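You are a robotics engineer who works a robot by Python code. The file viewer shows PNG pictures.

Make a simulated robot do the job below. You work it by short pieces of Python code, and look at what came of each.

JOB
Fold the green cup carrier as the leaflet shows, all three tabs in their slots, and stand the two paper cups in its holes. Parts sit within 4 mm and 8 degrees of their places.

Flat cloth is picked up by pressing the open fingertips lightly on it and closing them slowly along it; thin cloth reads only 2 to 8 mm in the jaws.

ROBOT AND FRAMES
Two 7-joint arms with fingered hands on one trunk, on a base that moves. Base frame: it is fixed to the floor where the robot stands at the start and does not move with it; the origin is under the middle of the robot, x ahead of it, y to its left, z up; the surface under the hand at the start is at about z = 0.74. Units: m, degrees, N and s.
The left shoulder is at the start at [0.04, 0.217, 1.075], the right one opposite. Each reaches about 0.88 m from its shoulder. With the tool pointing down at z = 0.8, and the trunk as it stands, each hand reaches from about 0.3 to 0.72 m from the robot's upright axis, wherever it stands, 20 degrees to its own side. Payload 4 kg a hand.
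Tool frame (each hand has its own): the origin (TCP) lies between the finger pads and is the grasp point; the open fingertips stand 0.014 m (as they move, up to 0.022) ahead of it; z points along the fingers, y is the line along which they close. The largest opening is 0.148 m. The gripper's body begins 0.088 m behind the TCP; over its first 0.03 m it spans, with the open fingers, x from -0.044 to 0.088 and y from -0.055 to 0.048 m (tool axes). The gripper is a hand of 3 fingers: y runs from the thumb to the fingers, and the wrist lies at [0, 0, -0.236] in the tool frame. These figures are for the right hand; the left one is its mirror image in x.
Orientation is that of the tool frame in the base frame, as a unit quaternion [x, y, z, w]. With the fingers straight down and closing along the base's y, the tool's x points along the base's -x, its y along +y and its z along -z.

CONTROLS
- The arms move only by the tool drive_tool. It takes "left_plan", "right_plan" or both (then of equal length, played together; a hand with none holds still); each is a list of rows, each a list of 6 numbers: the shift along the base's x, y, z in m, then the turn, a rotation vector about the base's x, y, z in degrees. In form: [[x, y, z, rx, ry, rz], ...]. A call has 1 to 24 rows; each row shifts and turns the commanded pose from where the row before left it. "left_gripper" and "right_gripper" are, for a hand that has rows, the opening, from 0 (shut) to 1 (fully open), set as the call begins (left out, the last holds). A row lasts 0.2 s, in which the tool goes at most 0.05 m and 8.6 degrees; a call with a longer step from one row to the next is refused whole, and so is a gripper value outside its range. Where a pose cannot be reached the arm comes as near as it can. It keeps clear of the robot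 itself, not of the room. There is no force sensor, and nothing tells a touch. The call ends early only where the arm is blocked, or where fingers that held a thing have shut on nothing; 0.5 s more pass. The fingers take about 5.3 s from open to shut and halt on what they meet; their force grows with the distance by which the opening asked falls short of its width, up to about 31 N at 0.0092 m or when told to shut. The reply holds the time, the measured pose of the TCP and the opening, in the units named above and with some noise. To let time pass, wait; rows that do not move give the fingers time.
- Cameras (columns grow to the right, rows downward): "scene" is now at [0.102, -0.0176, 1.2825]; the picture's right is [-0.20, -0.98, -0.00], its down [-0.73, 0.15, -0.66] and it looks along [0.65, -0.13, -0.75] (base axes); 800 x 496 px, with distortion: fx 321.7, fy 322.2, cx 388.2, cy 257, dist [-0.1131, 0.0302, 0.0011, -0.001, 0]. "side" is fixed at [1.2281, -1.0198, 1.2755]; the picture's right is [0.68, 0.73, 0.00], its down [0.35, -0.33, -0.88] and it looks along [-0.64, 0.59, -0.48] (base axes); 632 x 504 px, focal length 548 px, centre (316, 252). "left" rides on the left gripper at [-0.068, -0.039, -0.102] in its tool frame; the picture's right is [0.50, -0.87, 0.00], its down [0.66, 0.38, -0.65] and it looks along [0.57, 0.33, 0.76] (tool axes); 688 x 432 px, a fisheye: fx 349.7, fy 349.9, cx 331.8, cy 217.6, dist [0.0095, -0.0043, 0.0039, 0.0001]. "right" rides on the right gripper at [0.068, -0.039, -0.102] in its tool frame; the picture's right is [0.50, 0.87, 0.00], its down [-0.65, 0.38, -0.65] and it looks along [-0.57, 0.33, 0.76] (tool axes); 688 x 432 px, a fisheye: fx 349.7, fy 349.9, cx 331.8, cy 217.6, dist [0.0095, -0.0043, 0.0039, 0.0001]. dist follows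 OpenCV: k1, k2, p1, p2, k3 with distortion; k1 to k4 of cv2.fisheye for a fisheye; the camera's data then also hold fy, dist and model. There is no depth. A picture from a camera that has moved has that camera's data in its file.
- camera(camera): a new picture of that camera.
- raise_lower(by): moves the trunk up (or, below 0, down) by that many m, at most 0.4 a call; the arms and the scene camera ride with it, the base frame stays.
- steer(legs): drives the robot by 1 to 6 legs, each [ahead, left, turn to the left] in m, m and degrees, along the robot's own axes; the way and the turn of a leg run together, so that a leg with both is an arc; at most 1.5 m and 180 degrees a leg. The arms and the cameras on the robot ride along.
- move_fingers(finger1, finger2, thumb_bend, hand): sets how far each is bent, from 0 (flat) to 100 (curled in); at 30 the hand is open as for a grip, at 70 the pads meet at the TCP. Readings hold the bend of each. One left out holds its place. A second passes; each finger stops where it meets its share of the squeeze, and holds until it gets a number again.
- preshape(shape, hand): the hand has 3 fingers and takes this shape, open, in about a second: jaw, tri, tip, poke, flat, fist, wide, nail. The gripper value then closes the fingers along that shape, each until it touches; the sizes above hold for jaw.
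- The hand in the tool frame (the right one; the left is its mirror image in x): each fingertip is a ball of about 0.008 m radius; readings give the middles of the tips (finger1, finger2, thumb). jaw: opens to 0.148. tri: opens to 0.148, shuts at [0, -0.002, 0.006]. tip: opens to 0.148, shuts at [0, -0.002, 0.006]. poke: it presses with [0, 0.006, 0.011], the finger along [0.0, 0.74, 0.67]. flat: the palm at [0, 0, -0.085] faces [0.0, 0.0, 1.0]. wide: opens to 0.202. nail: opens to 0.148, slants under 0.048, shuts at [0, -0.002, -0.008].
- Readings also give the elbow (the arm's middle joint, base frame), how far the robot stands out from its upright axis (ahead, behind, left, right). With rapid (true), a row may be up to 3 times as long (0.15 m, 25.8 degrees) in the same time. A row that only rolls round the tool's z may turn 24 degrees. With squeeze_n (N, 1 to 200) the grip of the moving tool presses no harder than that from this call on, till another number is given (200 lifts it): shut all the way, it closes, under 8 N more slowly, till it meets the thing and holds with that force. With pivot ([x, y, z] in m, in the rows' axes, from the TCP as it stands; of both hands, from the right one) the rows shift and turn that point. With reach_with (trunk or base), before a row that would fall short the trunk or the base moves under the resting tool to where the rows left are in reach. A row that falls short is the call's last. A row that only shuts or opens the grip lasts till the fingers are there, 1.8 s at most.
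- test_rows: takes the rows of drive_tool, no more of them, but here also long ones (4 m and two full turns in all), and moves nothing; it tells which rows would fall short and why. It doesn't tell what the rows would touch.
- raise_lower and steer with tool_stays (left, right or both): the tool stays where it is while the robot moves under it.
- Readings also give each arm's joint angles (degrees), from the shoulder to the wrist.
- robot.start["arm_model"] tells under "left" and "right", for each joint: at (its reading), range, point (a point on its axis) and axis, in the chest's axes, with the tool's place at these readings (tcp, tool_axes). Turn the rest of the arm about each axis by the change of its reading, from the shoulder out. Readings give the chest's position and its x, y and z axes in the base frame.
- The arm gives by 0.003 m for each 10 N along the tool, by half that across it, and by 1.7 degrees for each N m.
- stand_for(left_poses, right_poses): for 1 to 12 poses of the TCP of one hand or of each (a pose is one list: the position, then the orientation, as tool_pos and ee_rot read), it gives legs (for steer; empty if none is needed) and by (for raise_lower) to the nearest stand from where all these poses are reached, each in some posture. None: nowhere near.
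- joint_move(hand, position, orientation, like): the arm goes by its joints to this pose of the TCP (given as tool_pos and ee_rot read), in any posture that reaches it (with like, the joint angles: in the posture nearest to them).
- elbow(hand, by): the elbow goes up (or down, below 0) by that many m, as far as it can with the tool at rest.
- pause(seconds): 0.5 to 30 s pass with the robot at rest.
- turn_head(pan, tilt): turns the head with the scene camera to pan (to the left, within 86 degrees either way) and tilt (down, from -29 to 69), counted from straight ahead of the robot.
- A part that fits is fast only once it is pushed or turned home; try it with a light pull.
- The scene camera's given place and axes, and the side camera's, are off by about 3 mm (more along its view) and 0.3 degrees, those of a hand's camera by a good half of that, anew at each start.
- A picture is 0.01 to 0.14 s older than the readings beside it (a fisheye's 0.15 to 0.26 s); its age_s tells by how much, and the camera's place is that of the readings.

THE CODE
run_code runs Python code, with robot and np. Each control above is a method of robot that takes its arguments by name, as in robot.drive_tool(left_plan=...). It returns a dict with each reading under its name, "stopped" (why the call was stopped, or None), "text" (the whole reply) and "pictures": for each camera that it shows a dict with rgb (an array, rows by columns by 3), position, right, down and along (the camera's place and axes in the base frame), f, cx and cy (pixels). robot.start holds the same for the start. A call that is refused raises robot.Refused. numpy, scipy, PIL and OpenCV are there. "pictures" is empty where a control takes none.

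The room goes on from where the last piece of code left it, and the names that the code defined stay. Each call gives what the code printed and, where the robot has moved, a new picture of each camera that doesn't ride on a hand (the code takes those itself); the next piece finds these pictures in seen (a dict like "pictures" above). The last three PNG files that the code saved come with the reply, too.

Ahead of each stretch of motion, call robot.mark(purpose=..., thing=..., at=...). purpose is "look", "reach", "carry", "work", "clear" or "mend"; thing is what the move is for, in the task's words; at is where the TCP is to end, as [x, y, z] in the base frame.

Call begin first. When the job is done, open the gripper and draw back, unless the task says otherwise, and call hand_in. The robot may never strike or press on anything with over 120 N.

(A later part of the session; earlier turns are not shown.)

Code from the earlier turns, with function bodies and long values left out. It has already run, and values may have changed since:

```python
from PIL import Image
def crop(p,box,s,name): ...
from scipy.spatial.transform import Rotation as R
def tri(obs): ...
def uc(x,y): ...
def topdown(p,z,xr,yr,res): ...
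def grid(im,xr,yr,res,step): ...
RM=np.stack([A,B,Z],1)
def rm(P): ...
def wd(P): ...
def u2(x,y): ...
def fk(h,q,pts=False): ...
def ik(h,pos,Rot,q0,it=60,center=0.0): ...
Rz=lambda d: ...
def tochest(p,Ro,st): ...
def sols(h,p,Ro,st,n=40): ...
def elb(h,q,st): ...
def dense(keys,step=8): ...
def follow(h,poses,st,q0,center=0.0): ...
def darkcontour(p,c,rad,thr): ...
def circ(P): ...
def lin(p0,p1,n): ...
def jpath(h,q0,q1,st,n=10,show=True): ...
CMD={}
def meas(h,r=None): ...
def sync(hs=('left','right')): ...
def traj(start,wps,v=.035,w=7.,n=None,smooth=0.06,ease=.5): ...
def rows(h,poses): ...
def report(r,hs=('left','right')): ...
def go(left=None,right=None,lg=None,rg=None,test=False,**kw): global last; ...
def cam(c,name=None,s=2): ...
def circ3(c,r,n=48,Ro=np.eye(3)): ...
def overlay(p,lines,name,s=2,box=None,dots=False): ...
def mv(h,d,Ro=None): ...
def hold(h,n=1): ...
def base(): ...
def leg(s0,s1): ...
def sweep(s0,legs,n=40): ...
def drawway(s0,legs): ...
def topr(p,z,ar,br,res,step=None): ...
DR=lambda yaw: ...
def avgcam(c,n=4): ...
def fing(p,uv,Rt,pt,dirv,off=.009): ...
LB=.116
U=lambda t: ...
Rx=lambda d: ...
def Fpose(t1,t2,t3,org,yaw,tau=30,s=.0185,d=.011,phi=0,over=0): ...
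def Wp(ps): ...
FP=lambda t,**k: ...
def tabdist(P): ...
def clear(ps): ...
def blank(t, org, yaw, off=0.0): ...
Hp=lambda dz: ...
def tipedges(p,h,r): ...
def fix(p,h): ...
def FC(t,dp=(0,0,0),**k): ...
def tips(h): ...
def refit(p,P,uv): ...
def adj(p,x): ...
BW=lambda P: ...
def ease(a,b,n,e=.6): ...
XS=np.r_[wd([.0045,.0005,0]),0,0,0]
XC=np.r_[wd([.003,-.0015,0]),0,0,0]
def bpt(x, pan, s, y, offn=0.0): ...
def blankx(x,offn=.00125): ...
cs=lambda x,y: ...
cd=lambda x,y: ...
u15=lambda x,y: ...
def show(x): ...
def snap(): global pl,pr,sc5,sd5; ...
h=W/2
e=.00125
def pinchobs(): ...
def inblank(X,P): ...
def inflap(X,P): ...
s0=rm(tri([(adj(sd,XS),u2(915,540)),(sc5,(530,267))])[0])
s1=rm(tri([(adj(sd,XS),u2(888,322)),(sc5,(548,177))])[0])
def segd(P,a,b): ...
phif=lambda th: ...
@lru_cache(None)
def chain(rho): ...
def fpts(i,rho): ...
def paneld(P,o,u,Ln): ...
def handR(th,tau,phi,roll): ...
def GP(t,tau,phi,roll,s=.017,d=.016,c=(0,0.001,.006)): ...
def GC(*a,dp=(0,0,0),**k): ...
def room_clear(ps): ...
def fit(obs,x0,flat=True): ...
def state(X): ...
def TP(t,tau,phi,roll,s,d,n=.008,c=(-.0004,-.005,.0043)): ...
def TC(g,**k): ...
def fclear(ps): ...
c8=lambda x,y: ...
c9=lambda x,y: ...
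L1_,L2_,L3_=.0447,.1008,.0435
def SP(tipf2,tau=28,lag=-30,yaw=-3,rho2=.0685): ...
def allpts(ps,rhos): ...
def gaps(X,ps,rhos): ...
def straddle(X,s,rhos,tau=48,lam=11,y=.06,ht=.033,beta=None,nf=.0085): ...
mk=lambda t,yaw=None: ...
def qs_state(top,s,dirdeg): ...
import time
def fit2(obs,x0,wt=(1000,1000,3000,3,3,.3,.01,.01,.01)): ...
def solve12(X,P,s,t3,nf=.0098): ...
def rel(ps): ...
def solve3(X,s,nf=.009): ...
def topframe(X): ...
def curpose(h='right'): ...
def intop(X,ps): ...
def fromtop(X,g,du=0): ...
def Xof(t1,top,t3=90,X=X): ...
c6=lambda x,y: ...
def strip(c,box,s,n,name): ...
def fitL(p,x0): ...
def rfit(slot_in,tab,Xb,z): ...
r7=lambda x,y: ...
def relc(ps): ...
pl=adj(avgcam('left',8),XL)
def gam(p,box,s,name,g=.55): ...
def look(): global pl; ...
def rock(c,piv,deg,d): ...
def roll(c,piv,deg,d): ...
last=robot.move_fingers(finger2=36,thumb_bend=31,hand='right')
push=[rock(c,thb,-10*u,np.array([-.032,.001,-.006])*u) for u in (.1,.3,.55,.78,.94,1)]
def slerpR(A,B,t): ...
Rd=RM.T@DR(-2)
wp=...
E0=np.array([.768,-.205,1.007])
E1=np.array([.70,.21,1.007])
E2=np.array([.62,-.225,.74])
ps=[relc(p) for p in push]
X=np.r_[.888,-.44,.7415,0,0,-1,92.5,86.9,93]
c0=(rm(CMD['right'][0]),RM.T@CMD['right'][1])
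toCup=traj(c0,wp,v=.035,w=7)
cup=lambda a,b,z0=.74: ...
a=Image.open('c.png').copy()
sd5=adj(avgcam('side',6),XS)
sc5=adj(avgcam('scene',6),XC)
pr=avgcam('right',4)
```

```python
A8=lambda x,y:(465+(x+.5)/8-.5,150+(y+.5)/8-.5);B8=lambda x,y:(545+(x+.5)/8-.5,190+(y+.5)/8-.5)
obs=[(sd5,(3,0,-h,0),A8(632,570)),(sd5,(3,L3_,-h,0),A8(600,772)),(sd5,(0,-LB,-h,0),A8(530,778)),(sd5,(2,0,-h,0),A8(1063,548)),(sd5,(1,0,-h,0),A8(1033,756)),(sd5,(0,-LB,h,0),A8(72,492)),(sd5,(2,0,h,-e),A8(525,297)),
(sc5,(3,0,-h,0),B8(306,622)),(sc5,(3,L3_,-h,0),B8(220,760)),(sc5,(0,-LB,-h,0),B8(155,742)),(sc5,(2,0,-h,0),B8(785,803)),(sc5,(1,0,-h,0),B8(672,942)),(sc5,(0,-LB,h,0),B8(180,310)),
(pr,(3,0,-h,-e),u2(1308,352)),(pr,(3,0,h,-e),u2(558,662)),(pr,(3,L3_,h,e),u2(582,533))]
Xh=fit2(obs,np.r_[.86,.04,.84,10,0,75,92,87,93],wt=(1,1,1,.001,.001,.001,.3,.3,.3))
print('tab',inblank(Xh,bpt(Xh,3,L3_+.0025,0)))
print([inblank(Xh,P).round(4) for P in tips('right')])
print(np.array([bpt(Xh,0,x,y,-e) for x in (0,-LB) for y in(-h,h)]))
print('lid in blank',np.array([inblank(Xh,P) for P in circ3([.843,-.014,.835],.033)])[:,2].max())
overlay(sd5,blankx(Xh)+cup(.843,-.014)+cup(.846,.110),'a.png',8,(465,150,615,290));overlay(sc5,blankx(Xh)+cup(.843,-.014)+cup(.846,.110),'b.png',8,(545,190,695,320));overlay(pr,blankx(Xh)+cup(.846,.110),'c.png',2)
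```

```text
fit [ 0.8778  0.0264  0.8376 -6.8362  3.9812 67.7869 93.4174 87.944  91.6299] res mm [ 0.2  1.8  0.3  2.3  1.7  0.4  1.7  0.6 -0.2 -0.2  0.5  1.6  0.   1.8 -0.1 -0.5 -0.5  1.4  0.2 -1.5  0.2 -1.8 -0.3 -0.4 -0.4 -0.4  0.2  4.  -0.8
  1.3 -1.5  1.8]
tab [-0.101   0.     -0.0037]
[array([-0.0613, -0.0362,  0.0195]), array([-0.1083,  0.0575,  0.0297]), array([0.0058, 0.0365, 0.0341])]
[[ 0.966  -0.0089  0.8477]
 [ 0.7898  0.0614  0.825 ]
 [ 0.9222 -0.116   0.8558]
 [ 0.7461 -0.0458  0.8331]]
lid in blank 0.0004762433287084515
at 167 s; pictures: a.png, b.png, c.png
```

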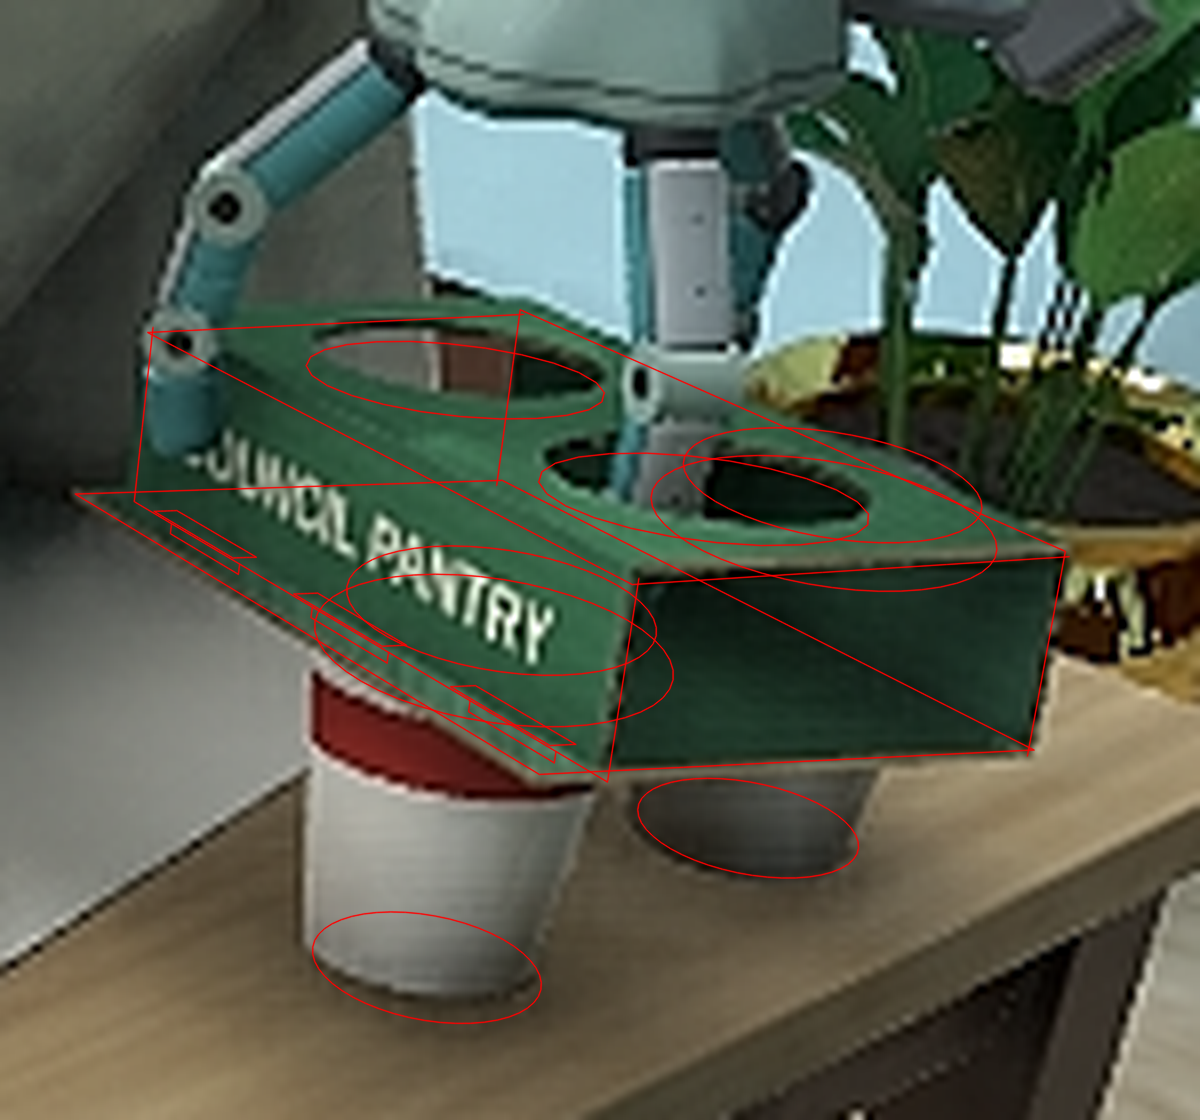

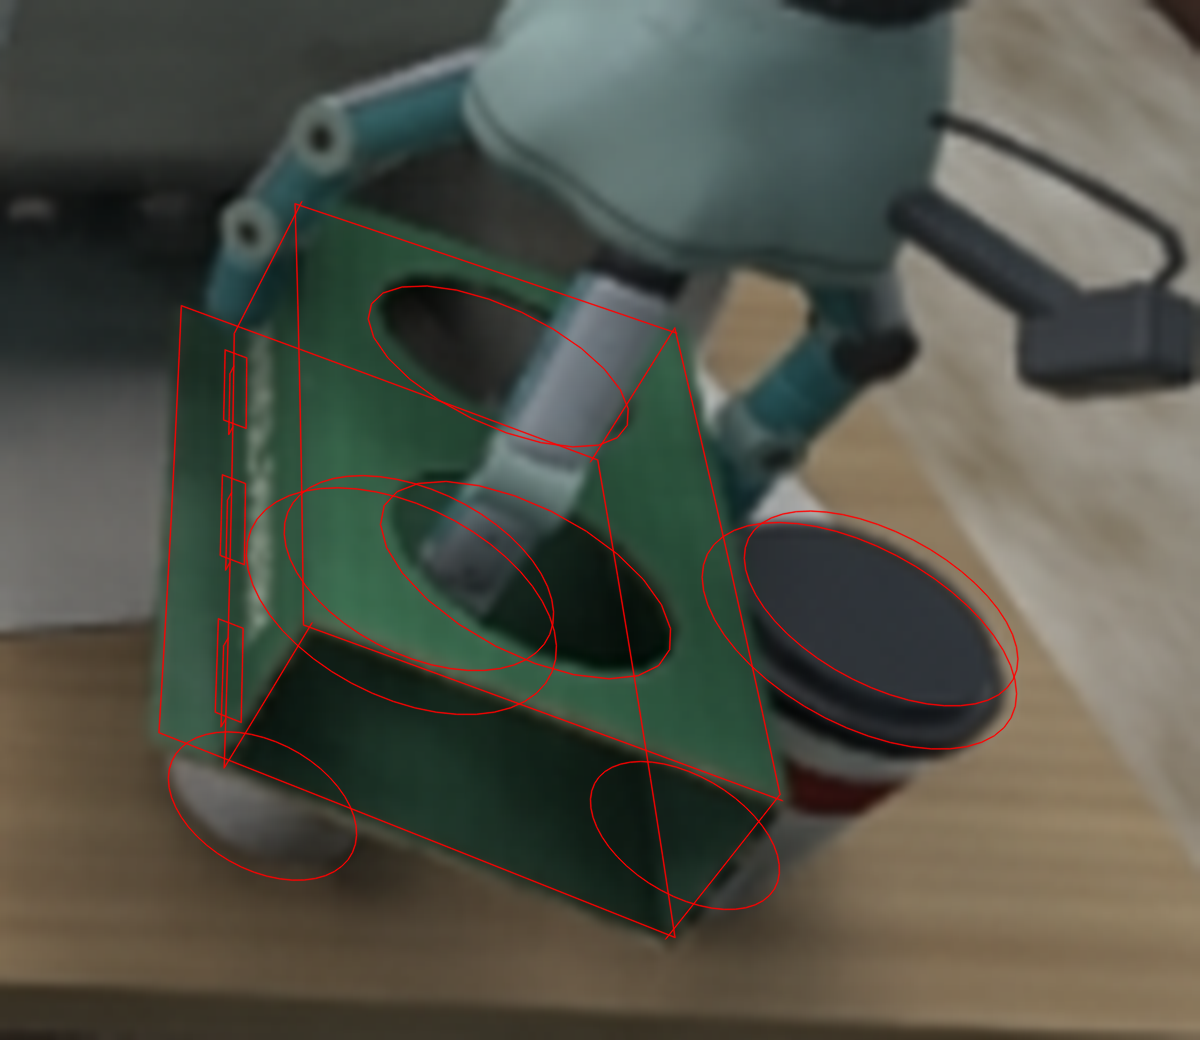

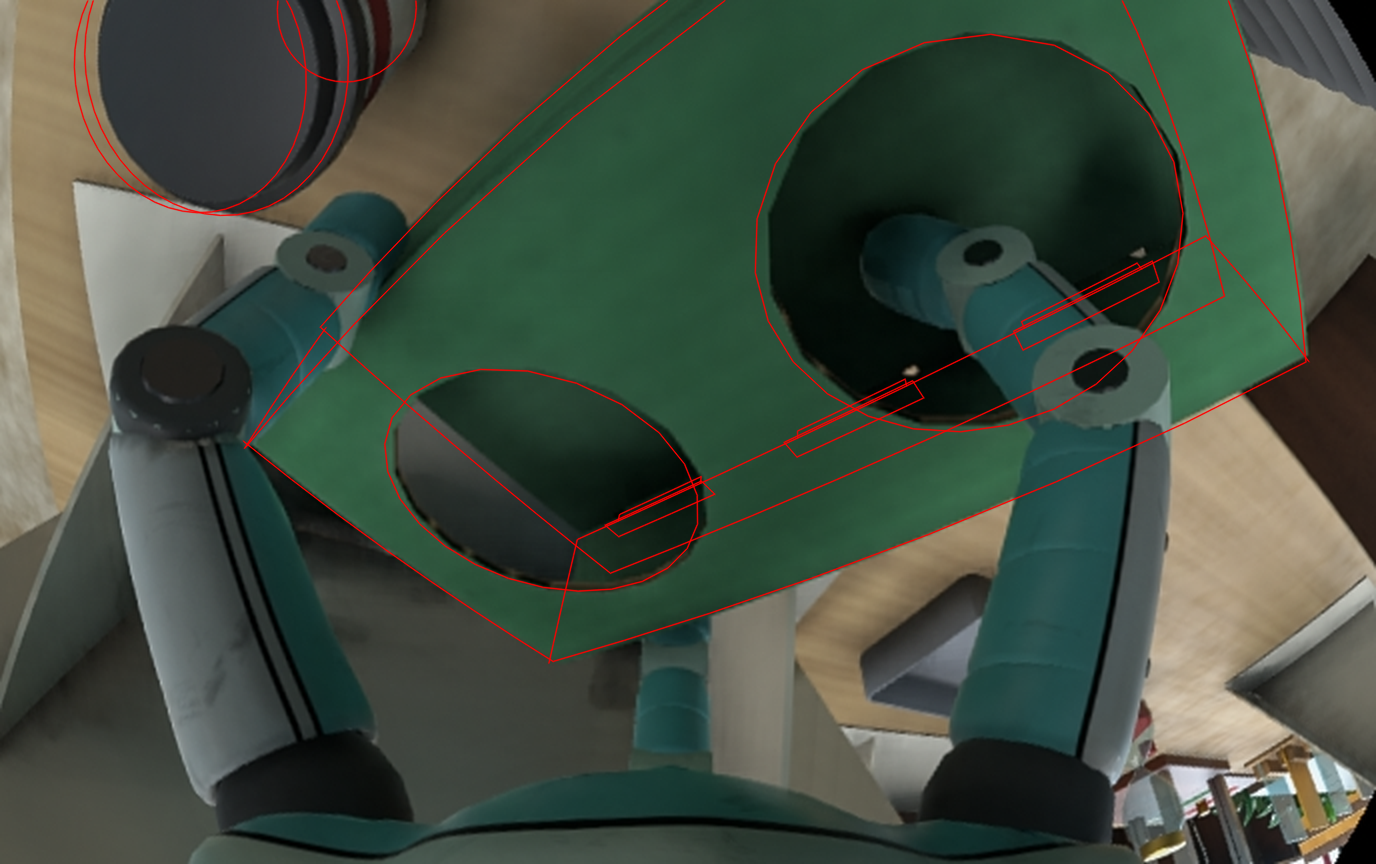

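```python
dirb=np.array([.6,-.8,0])
ps=[mv('right',wd(dirb*a_+[0,0,z_])) for a_,z_ in ((.001,.001),(.004,.0022),(.008,.003),(.011,.004),(.013,.006),(.014,.010),(.015,.015),(.015,.018))]
robot.mark(purpose='mend',thing='green cup carrier (lift it off the cup)',at=ps[-1][0].tolist())
go(right=ps);print(last['right_fingertips'])
time.sleep(.5)
sd5=adj(avgcam('side',3),XS);sc5=adj(avgcam('scene',3),XC);pr=avgcam('right',2)
crop(sd5,(465,150,615,290),8,'a.png');crop(sc5,(545,190,695,320),8,'b.png');gam(pr,(0,0,688,432),2,'c.png',.7)
```

```text
t 170.2 stopped: None
right room [ 0.8529 -0.0273  0.885 ] err mm [-0.1 -1.3 -1. ] deg [-0.1 -0.1 -0.1] w 0.1061 [47.0, 38.0, 40.0] q [116.3, 46.4, -126.0, 82.5, -96.9, 91.7, 92.1]
[[0.0442, 0.026, 0.0066], [-0.0553, 0.0377, 0.0058], [-0.0003, -0.063, 0.006]]
at 170 s; pictures: scene, side, a.png, b.png, c.png
```

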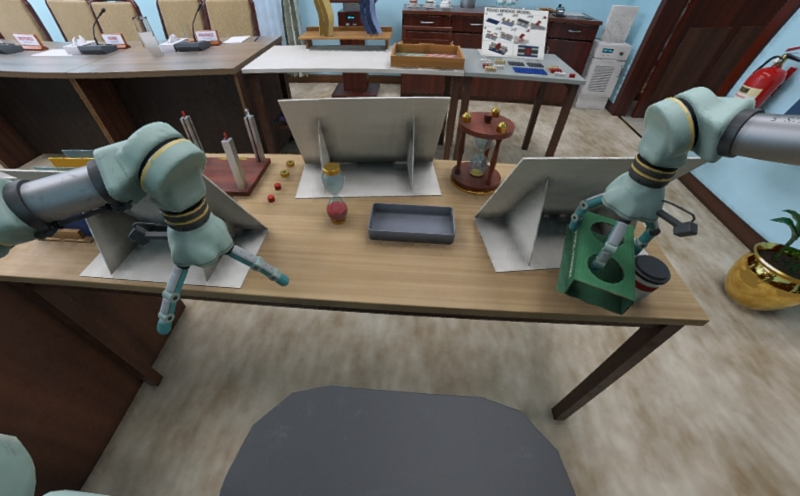

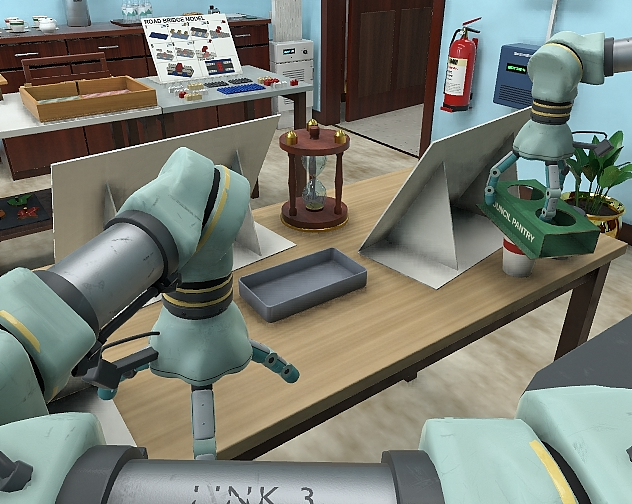

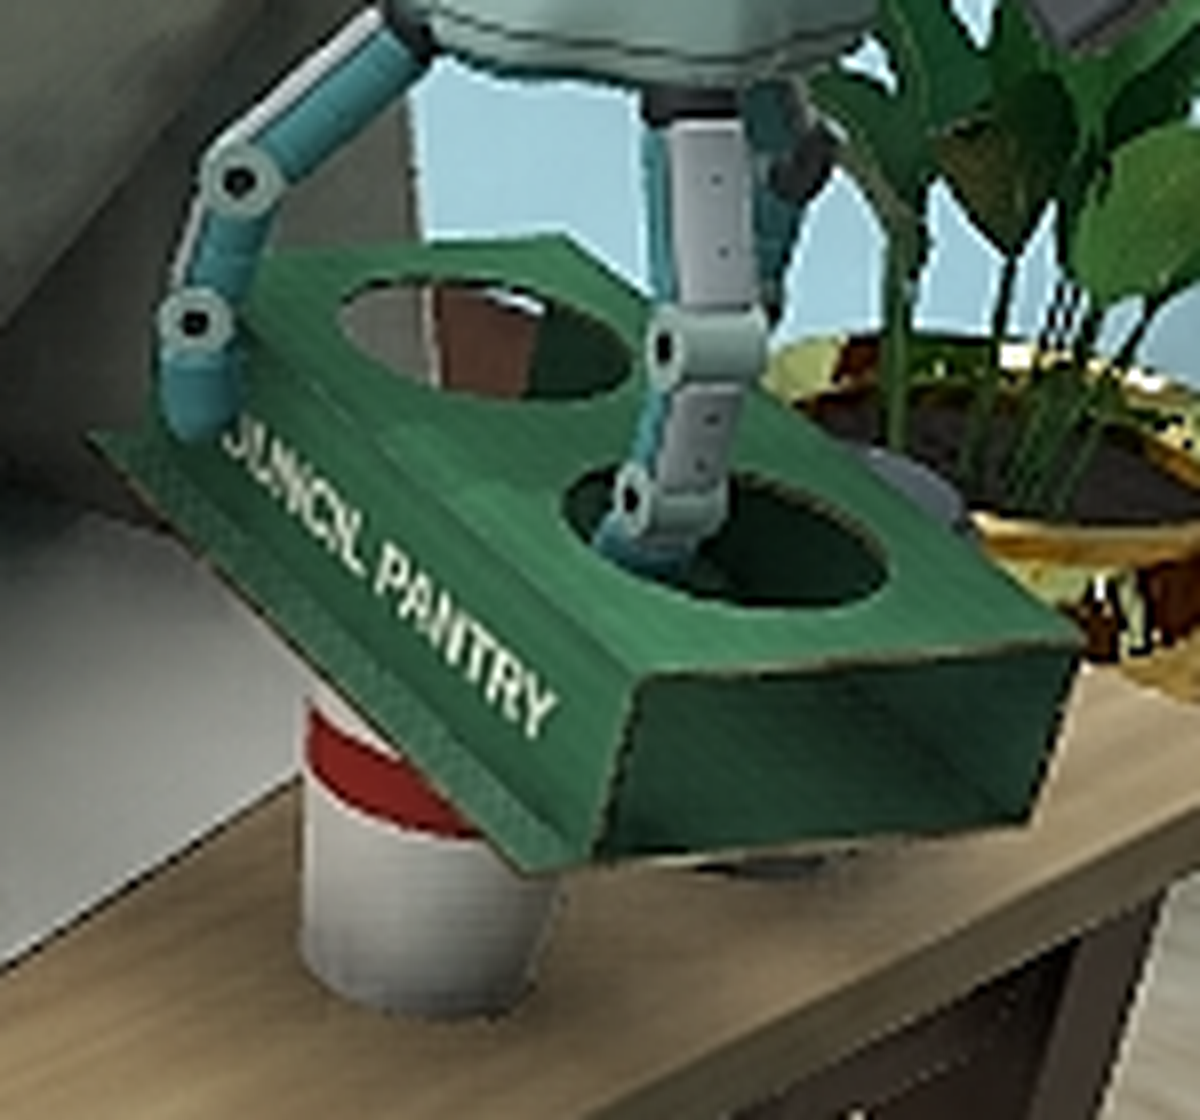

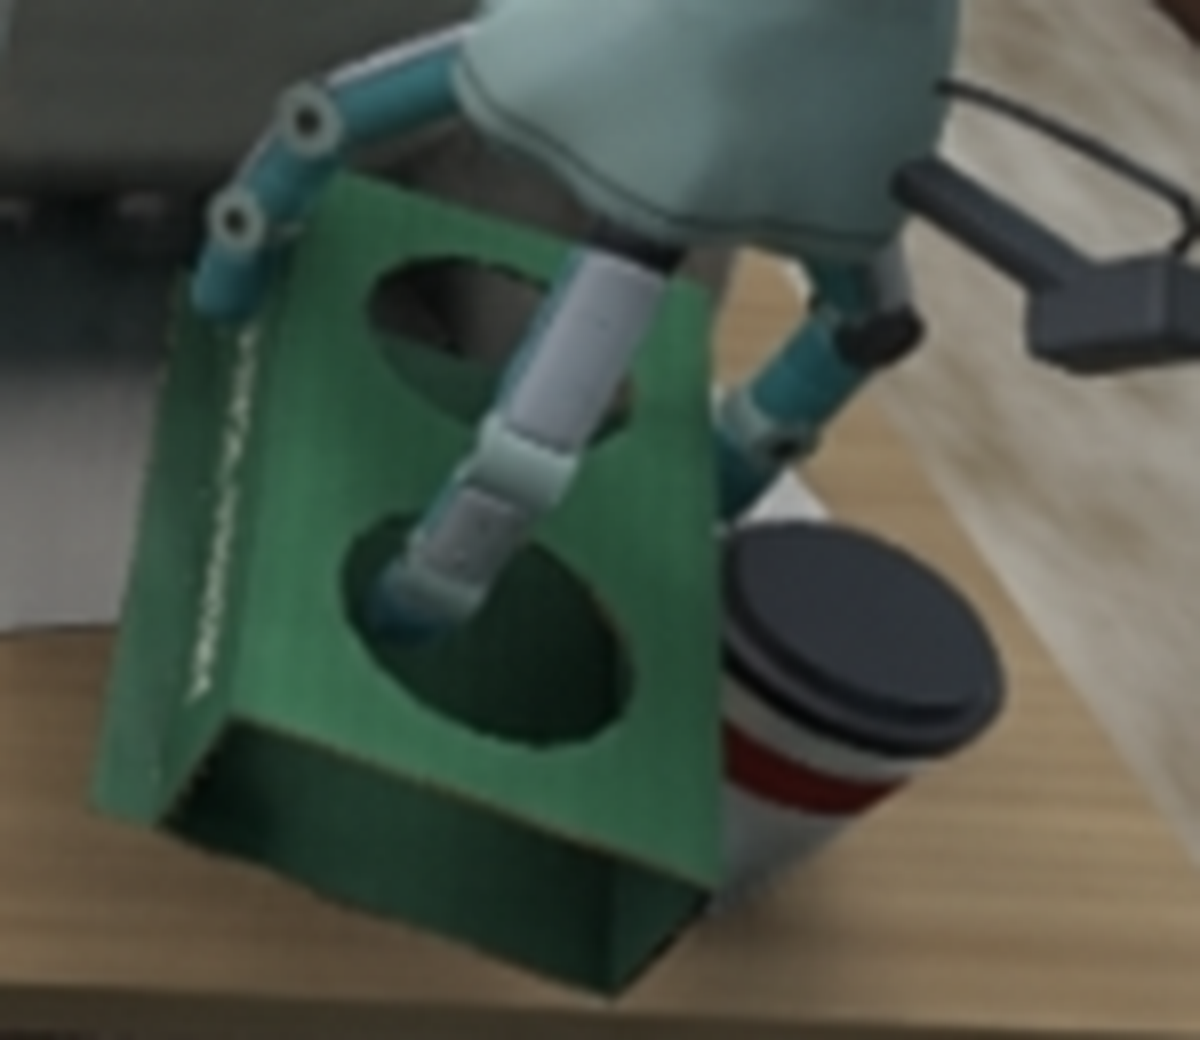

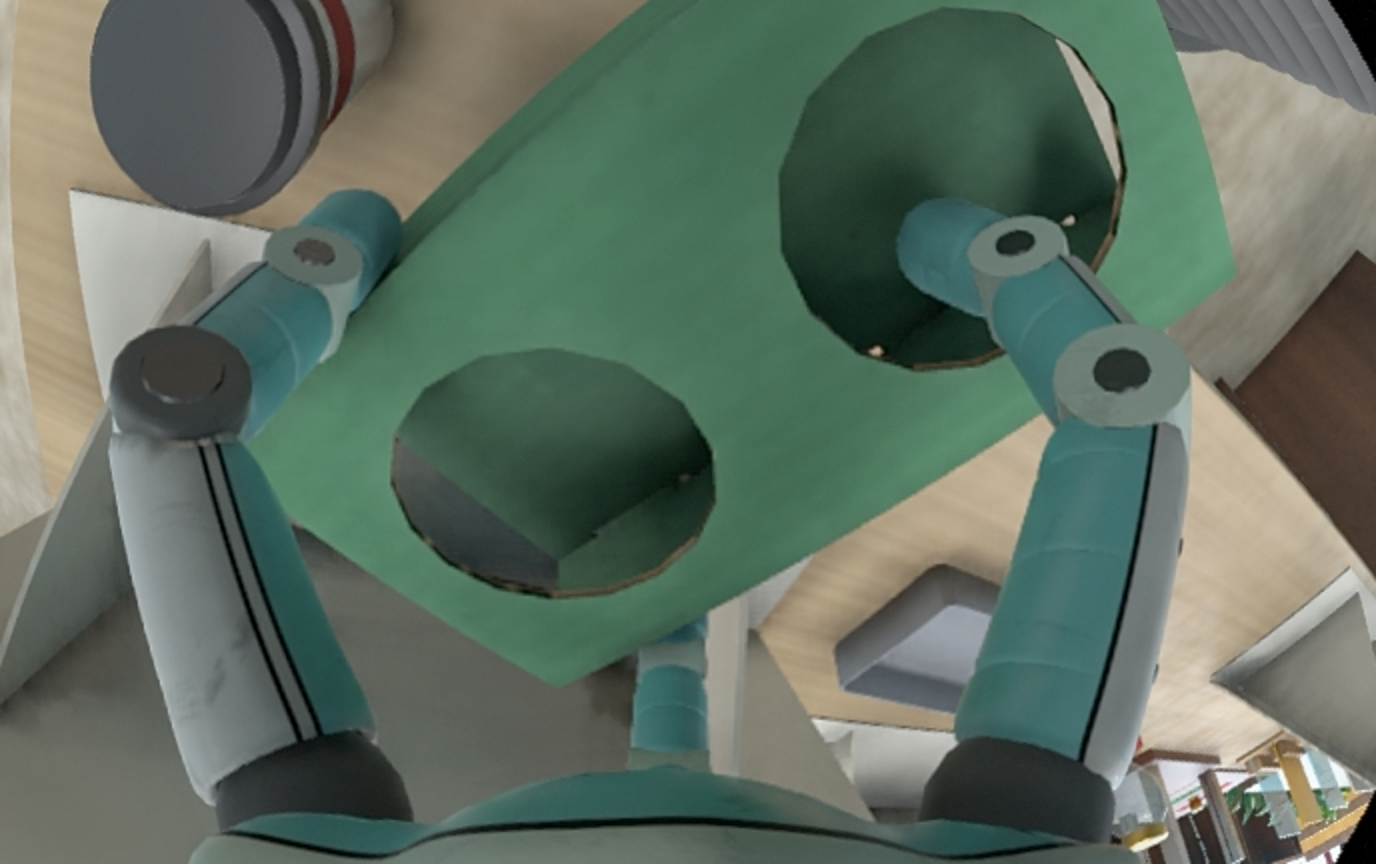

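```python
obs=[(sd5,(3,0,-h,0),A8(638,680)),(sd5,(3,L3_,-h,0),A8(593,860)),(sd5,(0,-LB,-h,0),A8(520,877)),(sd5,(2,0,-h,0),A8(1080,640)),(sd5,(1,0,-h,0),A8(1030,828)),(sd5,(0,-LB,h,0),A8(85,437)),(sd5,(2,0,h,-e),A8(562,232)),
(sc5,(3,0,-h,0),B8(228,712)),(sc5,(3,L3_,-h,0),B8(156,822)),(sc5,(0,-LB,-h,0),B8(90,805)),(sc5,(2,0,-h,0),B8(718,892)),(sc5,(1,0,-h,0),B8(615,1005)),
(pr,(3,0,-h,-e),u2(1239,270)),(pr,(3,0,h,-e),u2(558,688)),(pr,(3,L3_,h,e),u2(558,558))]
Xh=fit2(obs,np.r_[Xh[:3],8,Xh[4:6],92.5,87,93],wt=(1,1,1,.001,.001,.001,3,3,3))
print([inblank(Xh,P).round(4) for P in tips('right')],inblank(Xh,curpose()[0]))
print(np.array([bpt(Xh,0,x,y,-e) for x in (0,-LB) for y in(-h,h)]))
print('lid in blank',np.array([inblank(Xh,P) for P in circ3([.843,-.014,.834],.033)])[:,2].max())
hole=np.array([bpt(Xh,2,L2_/2+.0315*np.cos(t_),-.0462+.0315*np.sin(t_)) for t_ in np.linspace(0,2*np.pi,90)])
c=curpose();T_=tips('right');axp=(T_[2]-T_[1])/np.linalg.norm(T_[2]-T_[1])
def turn(c,piv,axis,deg,d=(0,0,0)):
    Q=R.from_rotvec(np.array(axis)*np.radians(deg)).as_matrix();return piv+Q@(c[0]-piv)+np.array(d),Q@c[1]
for deg in (0,5,8):
    cc=turn(c,T_[1],axp,deg)
    for rho in (.058,.05,.042,.036,.03,.024):
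        F=allpts(cc,(rho,.06,.06))[0];D=np.linalg.norm(F[:,None]-hole[None],axis=2);i,j=np.unravel_index(D.argmin(),D.shape)
        print(deg,rho,'gap %.1f pt %d'%((D.min()-.0085)*1000,i),inblank(Xh,F[-1]).round(4),inblank(Xh,hole[j]).round(4))
```

```text
fit [ 0.8862  0.0158  0.8455  3.8353  1.385  67.8485 92.9937 87.1801 92.9514] res mm [ 0.   0.6 -0.2  1.8  0.7  0.4  1.4  0.3 -0.6  0.1  0.1  1.3  0.5  0.9  0.6 -0.7  0.4  1.6 -0.4  0.3  0.3 -2.5 -0.6 -2.   0.7  1.3 -0.4  1.  -1.1
  1.9]
[array([-0.0624, -0.0337,  0.0339]), array([-0.1076,  0.0554,  0.0274]), array([0.0058, 0.0386, 0.0311])] [-0.0534  0.0171  0.0372]
[[ 0.9743 -0.0203  0.8378]
 [ 0.7979  0.0519  0.8506]
 [ 0.9305 -0.1277  0.8406]
 [ 0.7542 -0.0555  0.8534]]
lid in blank -0.012073874582420204
0 0.058 gap 11.3 pt 30 [-0.0632 -0.0404  0.035 ] [-0.083  -0.0374  0.0444]
0 0.05 gap 8.7 pt 32 [-0.0618 -0.0325  0.0344] [-0.0736 -0.0226  0.0444]
0 0.042 gap 3.8 pt 32 [-0.0604 -0.0247  0.0339] [-0.0662 -0.0177  0.0444]
0 0.036 gap -0.1 pt 31 [-0.0594 -0.0188  0.0335] [-0.062  -0.0161  0.0445]
0 0.03 gap -3.9 pt 30 [-0.0584 -0.0129  0.0331] [-0.0599 -0.0155  0.0445]
0 0.024 gap -7.5 pt 28 [-0.0573 -0.007   0.0328] [-0.0599 -0.0155  0.0445]
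5 0.058 gap 10.8 pt 23 [-0.063  -0.0406  0.0272] [-0.0835 -0.0528  0.0444]
5 0.05 gap 11.0 pt 27 [-0.0616 -0.0327  0.0274] [-0.0805 -0.0313  0.0444]
5 0.042 gap 7.5 pt 29 [-0.0603 -0.0248  0.0276] [-0.0701 -0.0199  0.0444]
5 0.036 gap 4.0 pt 29 [-0.0593 -0.0189  0.0277] [-0.0641 -0.0168  0.0445]
5 0.03 gap 0.4 pt 28 [-0.0582 -0.013   0.0279] [-0.062  -0.0161  0.0445]
5 0.024 gap -3.2 pt 26 [-0.0572 -0.0071  0.028 ] [-0.0599 -0.0155  0.0445]
8 0.058 gap 10.2 pt 22 [-0.0628 -0.0404  0.0226] [-0.083  -0.055   0.0444]
8 0.05 gap 11.4 pt 22 [-0.0615 -0.0325  0.0232] [-0.0839 -0.0418  0.0444]
8 0.042 gap 9.7 pt 27 [-0.0601 -0.0246  0.0238] [-0.0719 -0.0212  0.0444]
8 0.036 gap 6.5 pt 28 [-0.0591 -0.0187  0.0243] [-0.0662 -0.0177  0.0444]
8 0.03 gap 3.1 pt 26 [-0.0581 -0.0128  0.0247] [-0.0641 -0.0168  0.0445]
8 0.024 gap -0.4 pt 25 [-0.0571 -0.0069  0.0252] [-0.062  -0.0161  0.0445]
at 170 s; pictures: none, as the robot has not moved
```

```python
def frameX(X):return X[:3],R.from_euler('xyz',X[3:6],degrees=True).as_matrix()
o,T=frameX(Xh);c=curpose();Gh=(T.T@(c[0]-o),T.T@c[1])
def handfor(a,b,z,yaw):return np.array([a,b,z])+Rz(yaw)@Gh[0],Rz(yaw)@Gh[1]
box=np.array([[x,y,z] for x in np.linspace(0,-LB,7) for y in np.linspace(-h,h,11) for z in (-e,.046)])
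def boxat(p):return p[0]+((box-Gh[0])@Gh[1])@p[1].T
goal=handfor(.876,-.435,.7413+.012,0)
c0=(rm(CMD['right'][0]),RM.T@CMD['right'][1])
wp=[(np.array([.862,-.038,.899]),slerpR(c0[1],goal[1],.1)),(np.array([.868,-.10,.90]),slerpR(c0[1],goal[1],.45)),(np.array([.862,-.19,.885]),slerpR(c0[1],goal[1],.75)),(np.array([.835,-.34,.82]),slerpR(c0[1],goal[1],.97)),goal]
back=traj(c0,wp,v=.028,w=5.5);print(len(back))
for p in back:
    B=boxat(p);cu=min(np.hypot(np.maximum(0,np.linalg.norm(B[:,:2]-cc,axis=1)-.039),np.maximum(0,B[:,2]-.835)).min() for cc in ([.843,-.014],[.846,.11]))
    print(p[0],'strut %.0f cups %.0f zmin %.3f L1 %.0f'%(1000*min(min(segd(q,s0,s1),segd(q,E0,E2)) for q in B),1000*cu,B[:,2].min(),1000*(segd(p[0]-.1*p[1][:,2],E0,E1)-.055)))
go(right=[Wp(p) for p in back],test=True)
```

```text
23
[ 0.8555 -0.0309  0.8894] strut 57 cups 14 zmin 0.842 L1 61
[ 0.8583 -0.037   0.8931] strut 57 cups 18 zmin 0.846 L1 62
[ 0.8609 -0.0446  0.8963] strut 56 cups 22 zmin 0.850 L1 62
[ 0.8629 -0.0539  0.8983] strut 54 cups 24 zmin 0.852 L1 63
[ 0.8644 -0.0646  0.8992] strut 51 cups 26 zmin 0.854 L1 62
[ 0.8656 -0.0766  0.8995] strut 47 cups 26 zmin 0.855 L1 61
[ 0.8665 -0.0904  0.8992] strut 44 cups 26 zmin 0.855 L1 59
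[ 0.8667 -0.1071  0.8979] strut 40 cups 25 zmin 0.854 L1 57
[ 0.866  -0.1273  0.8952] strut 33 cups 23 zmin 0.852 L1 53
[ 0.8645 -0.1501  0.8914] strut 28 cups 24 zmin 0.849 L1 49
[ 0.8625 -0.174   0.8864] strut 30 cups 41 zmin 0.845 L1 44
[ 0.8597 -0.1985  0.8794] strut 40 cups 64 zmin 0.839 L1 39
[ 0.8559 -0.2232  0.8702] strut 56 cups 88 zmin 0.830 L1 39
[ 0.8516 -0.2477  0.8599] strut 75 cups 113 zmin 0.820 L1 46
[ 0.8473 -0.2718  0.8496] strut 77 cups 138 zmin 0.810 L1 59
[ 0.8431 -0.295   0.8395] strut 81 cups 162 zmin 0.800 L1 75
[ 0.8392 -0.3173  0.83  ] strut 89 cups 185 zmin 0.791 L1 93
[ 0.8355 -0.3384  0.8213] strut 99 cups 206 zmin 0.783 L1 111
[ 0.8322 -0.3582  0.8134] strut 111 cups 226 zmin 0.775 L1 130
[ 0.8293 -0.3763  0.8063] strut 123 cups 245 zmin 0.768 L1 147
[ 0.8267 -0.3924  0.8002] strut 134 cups 261 zmin 0.762 L1 162
[ 0.8245 -0.4064  0.7949] strut 145 cups 275 zmin 0.756 L1 176
[ 0.8226 -0.4179  0.7905] strut 154 cups 287 zmin 0.752 L1 188
every row is in reach
right fingertips at the last pose, as now bent (base frame): [[0.744, -0.574, 0.787], [0.71, -0.48, 0.78], [0.821, -0.512, 0.784]]
at 170 s; pictures: scene, side
```

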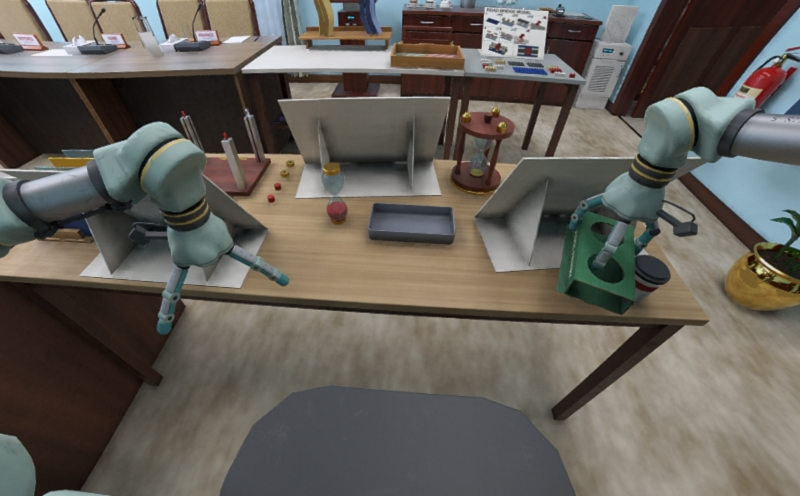

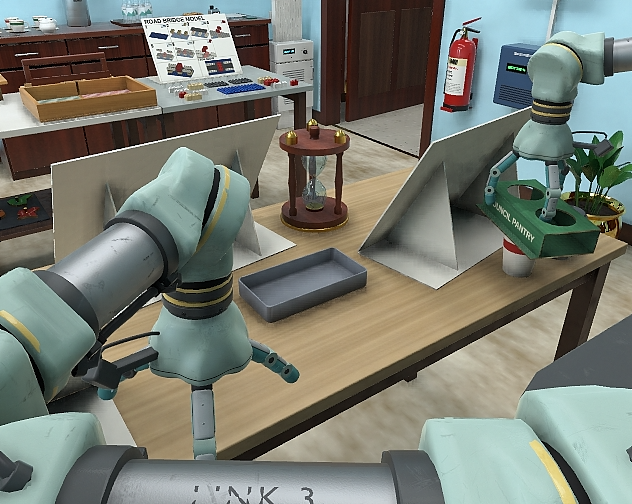

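```python
robot.mark(purpose='mend',thing='green cup carrier (set it back in its place)',at=wd(goal[0]-[0,0,.012]).tolist())
go(right=[Wp(p) for p in back]);print(last['right_fingertips'])
time.sleep(.3);snap()
def Xfromhand(c):
    T=c[1]@Gh[1].T;return np.r_[c[0]-T@Gh[0],R.from_matrix(T).as_euler('xyz',degrees=True),92.8,87,93]
X=Xfromhand(curpose());print(X);show(X)
```

```text
t 175.7 stopped: None
right room [ 0.822  -0.4196  0.7892] err mm [-0.6 -1.7 -1.3] deg [0.1 0.  0.2] w 0.1004 [50.0, 39.0, 41.0] q [75.5, 1.2, -69.7, 61.6, -150.5, 120.3, 174.2]
[[0.04, 0.0234, 0.0065], [-0.0543, 0.0378, 0.0059], [0.0002, -0.0621, 0.0064]]
[ 0.8754 -0.4365  0.7519  0.1305  0.0464  0.1524 92.8    87.     93.    ]
at 176 s; pictures: scene, side, a.png, b.png, c.png
```

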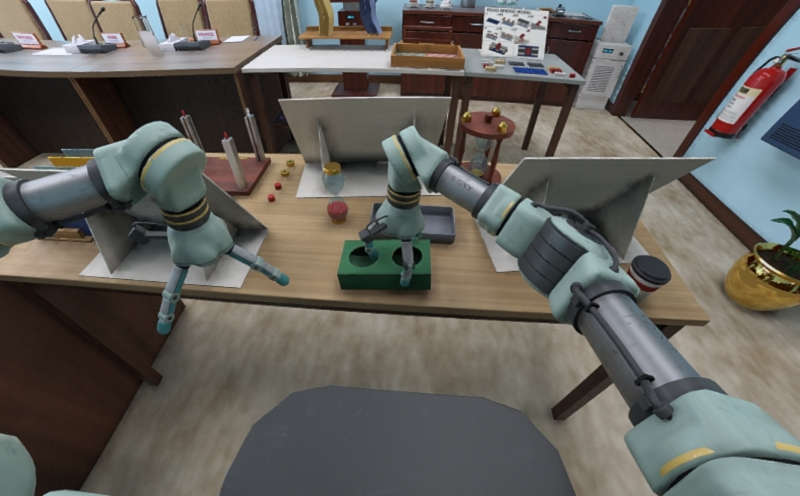

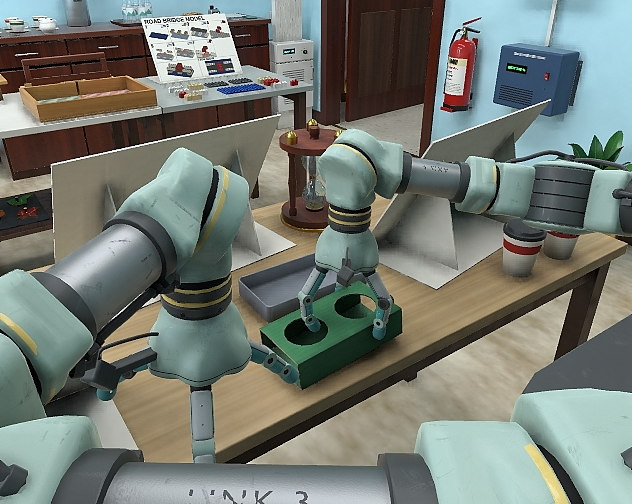

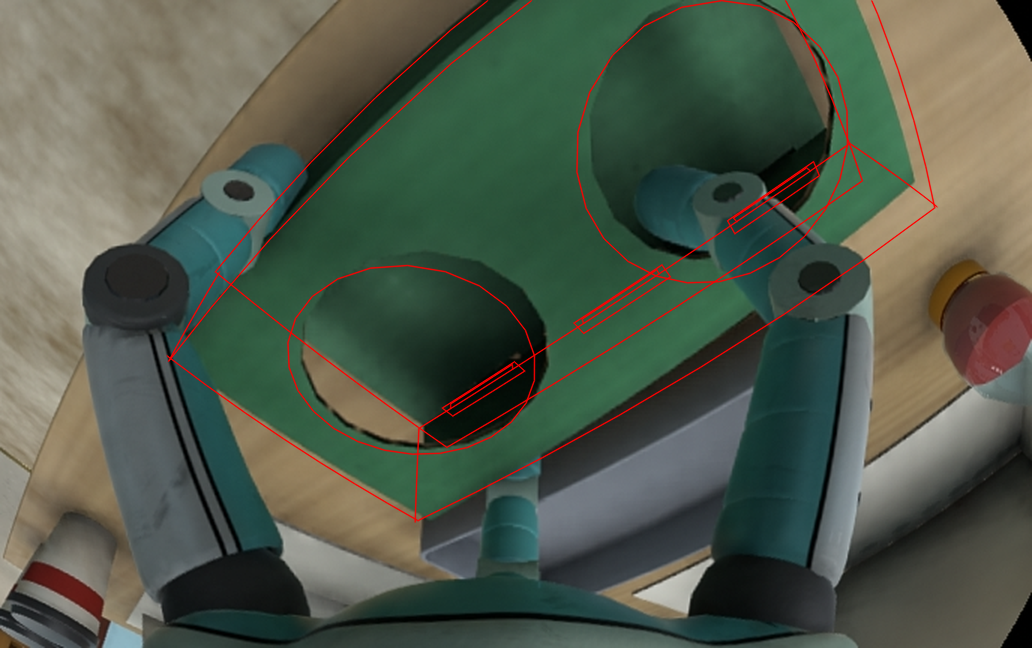

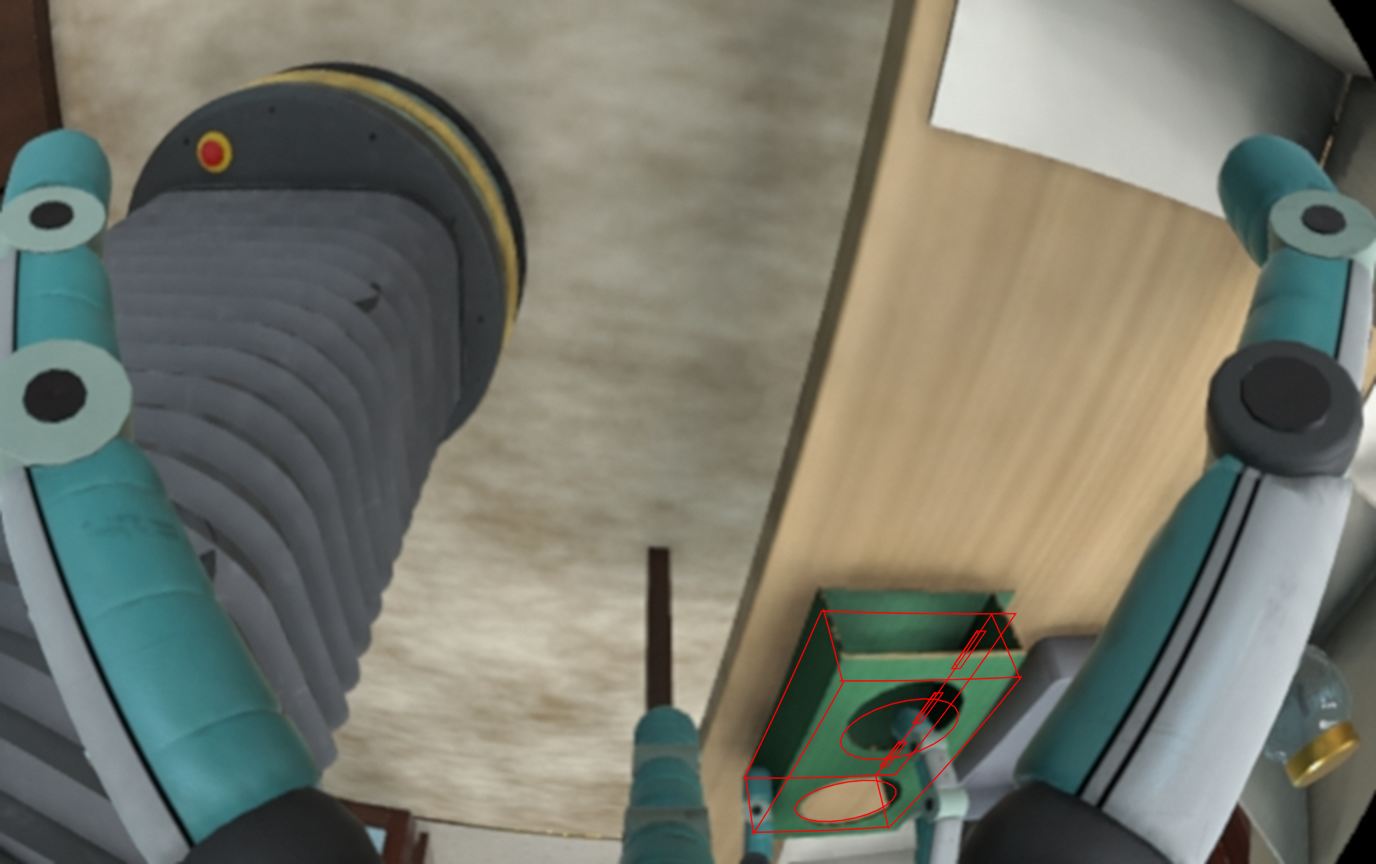

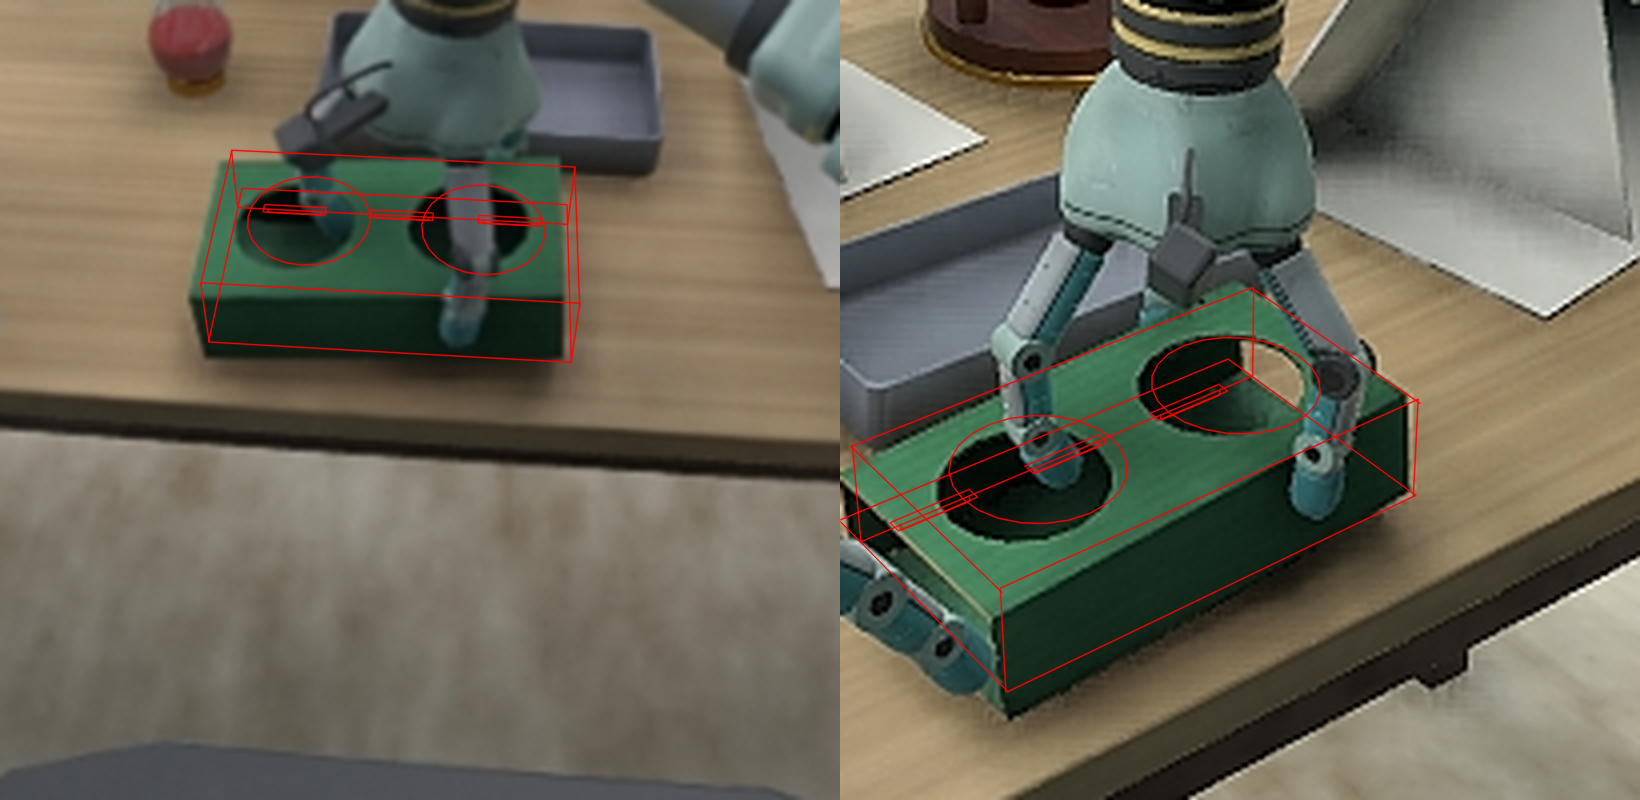

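```python
print(rm(np.array(last['right_elbow'])))
go(right=[mv('right',[0,0,-z_]) for z_ in (.004,.008,.0105)])
robot.mark(purpose='clear',thing='green cup carrier',at=(CMD['right'][0]+[0,0,.04]).tolist())
go(right=hold('right'),rg=.95);print(last['right_fingertips'],tips('right'))
time.sleep(.3);snap()
X=np.r_[.876,-.44,.7413,0,0,0.5,92.8,87,93];show(X)
```

```text
[ 0.9993 -0.1906  0.9887]
t 177.9 stopped: None
right room [ 0.822  -0.4173  0.7777] err mm [-0.6  0.6 -2.3] deg [ 0.1  0.  -0. ] w 0.1097 [44.0, 38.0, 40.0] q [73.6, 1.0, -67.7, 61.2, -153.5, 120.9, 172.8]
t 179.3 stopped: None
right room [ 0.8219 -0.4178  0.7775] err mm [-0.7  0.1 -2.5] deg [0.1 0.  0.2] w 0.1396 [32.0, 32.0, 32.0] q [73.6, 0.9, -67.7, 61.1, -153.5, 120.9, 172.7]
[[0.0677, 0.039, 0.0056], [-0.0682, 0.0394, 0.006], [-0.0001, -0.0781, 0.0059]] [[ 0.8089 -0.4951  0.7768]
 [ 0.7615 -0.3681  0.7668]
 [ 0.8953 -0.3911  0.7714]]
at 179 s; pictures: scene, side, a.png, b.png, c.png
```

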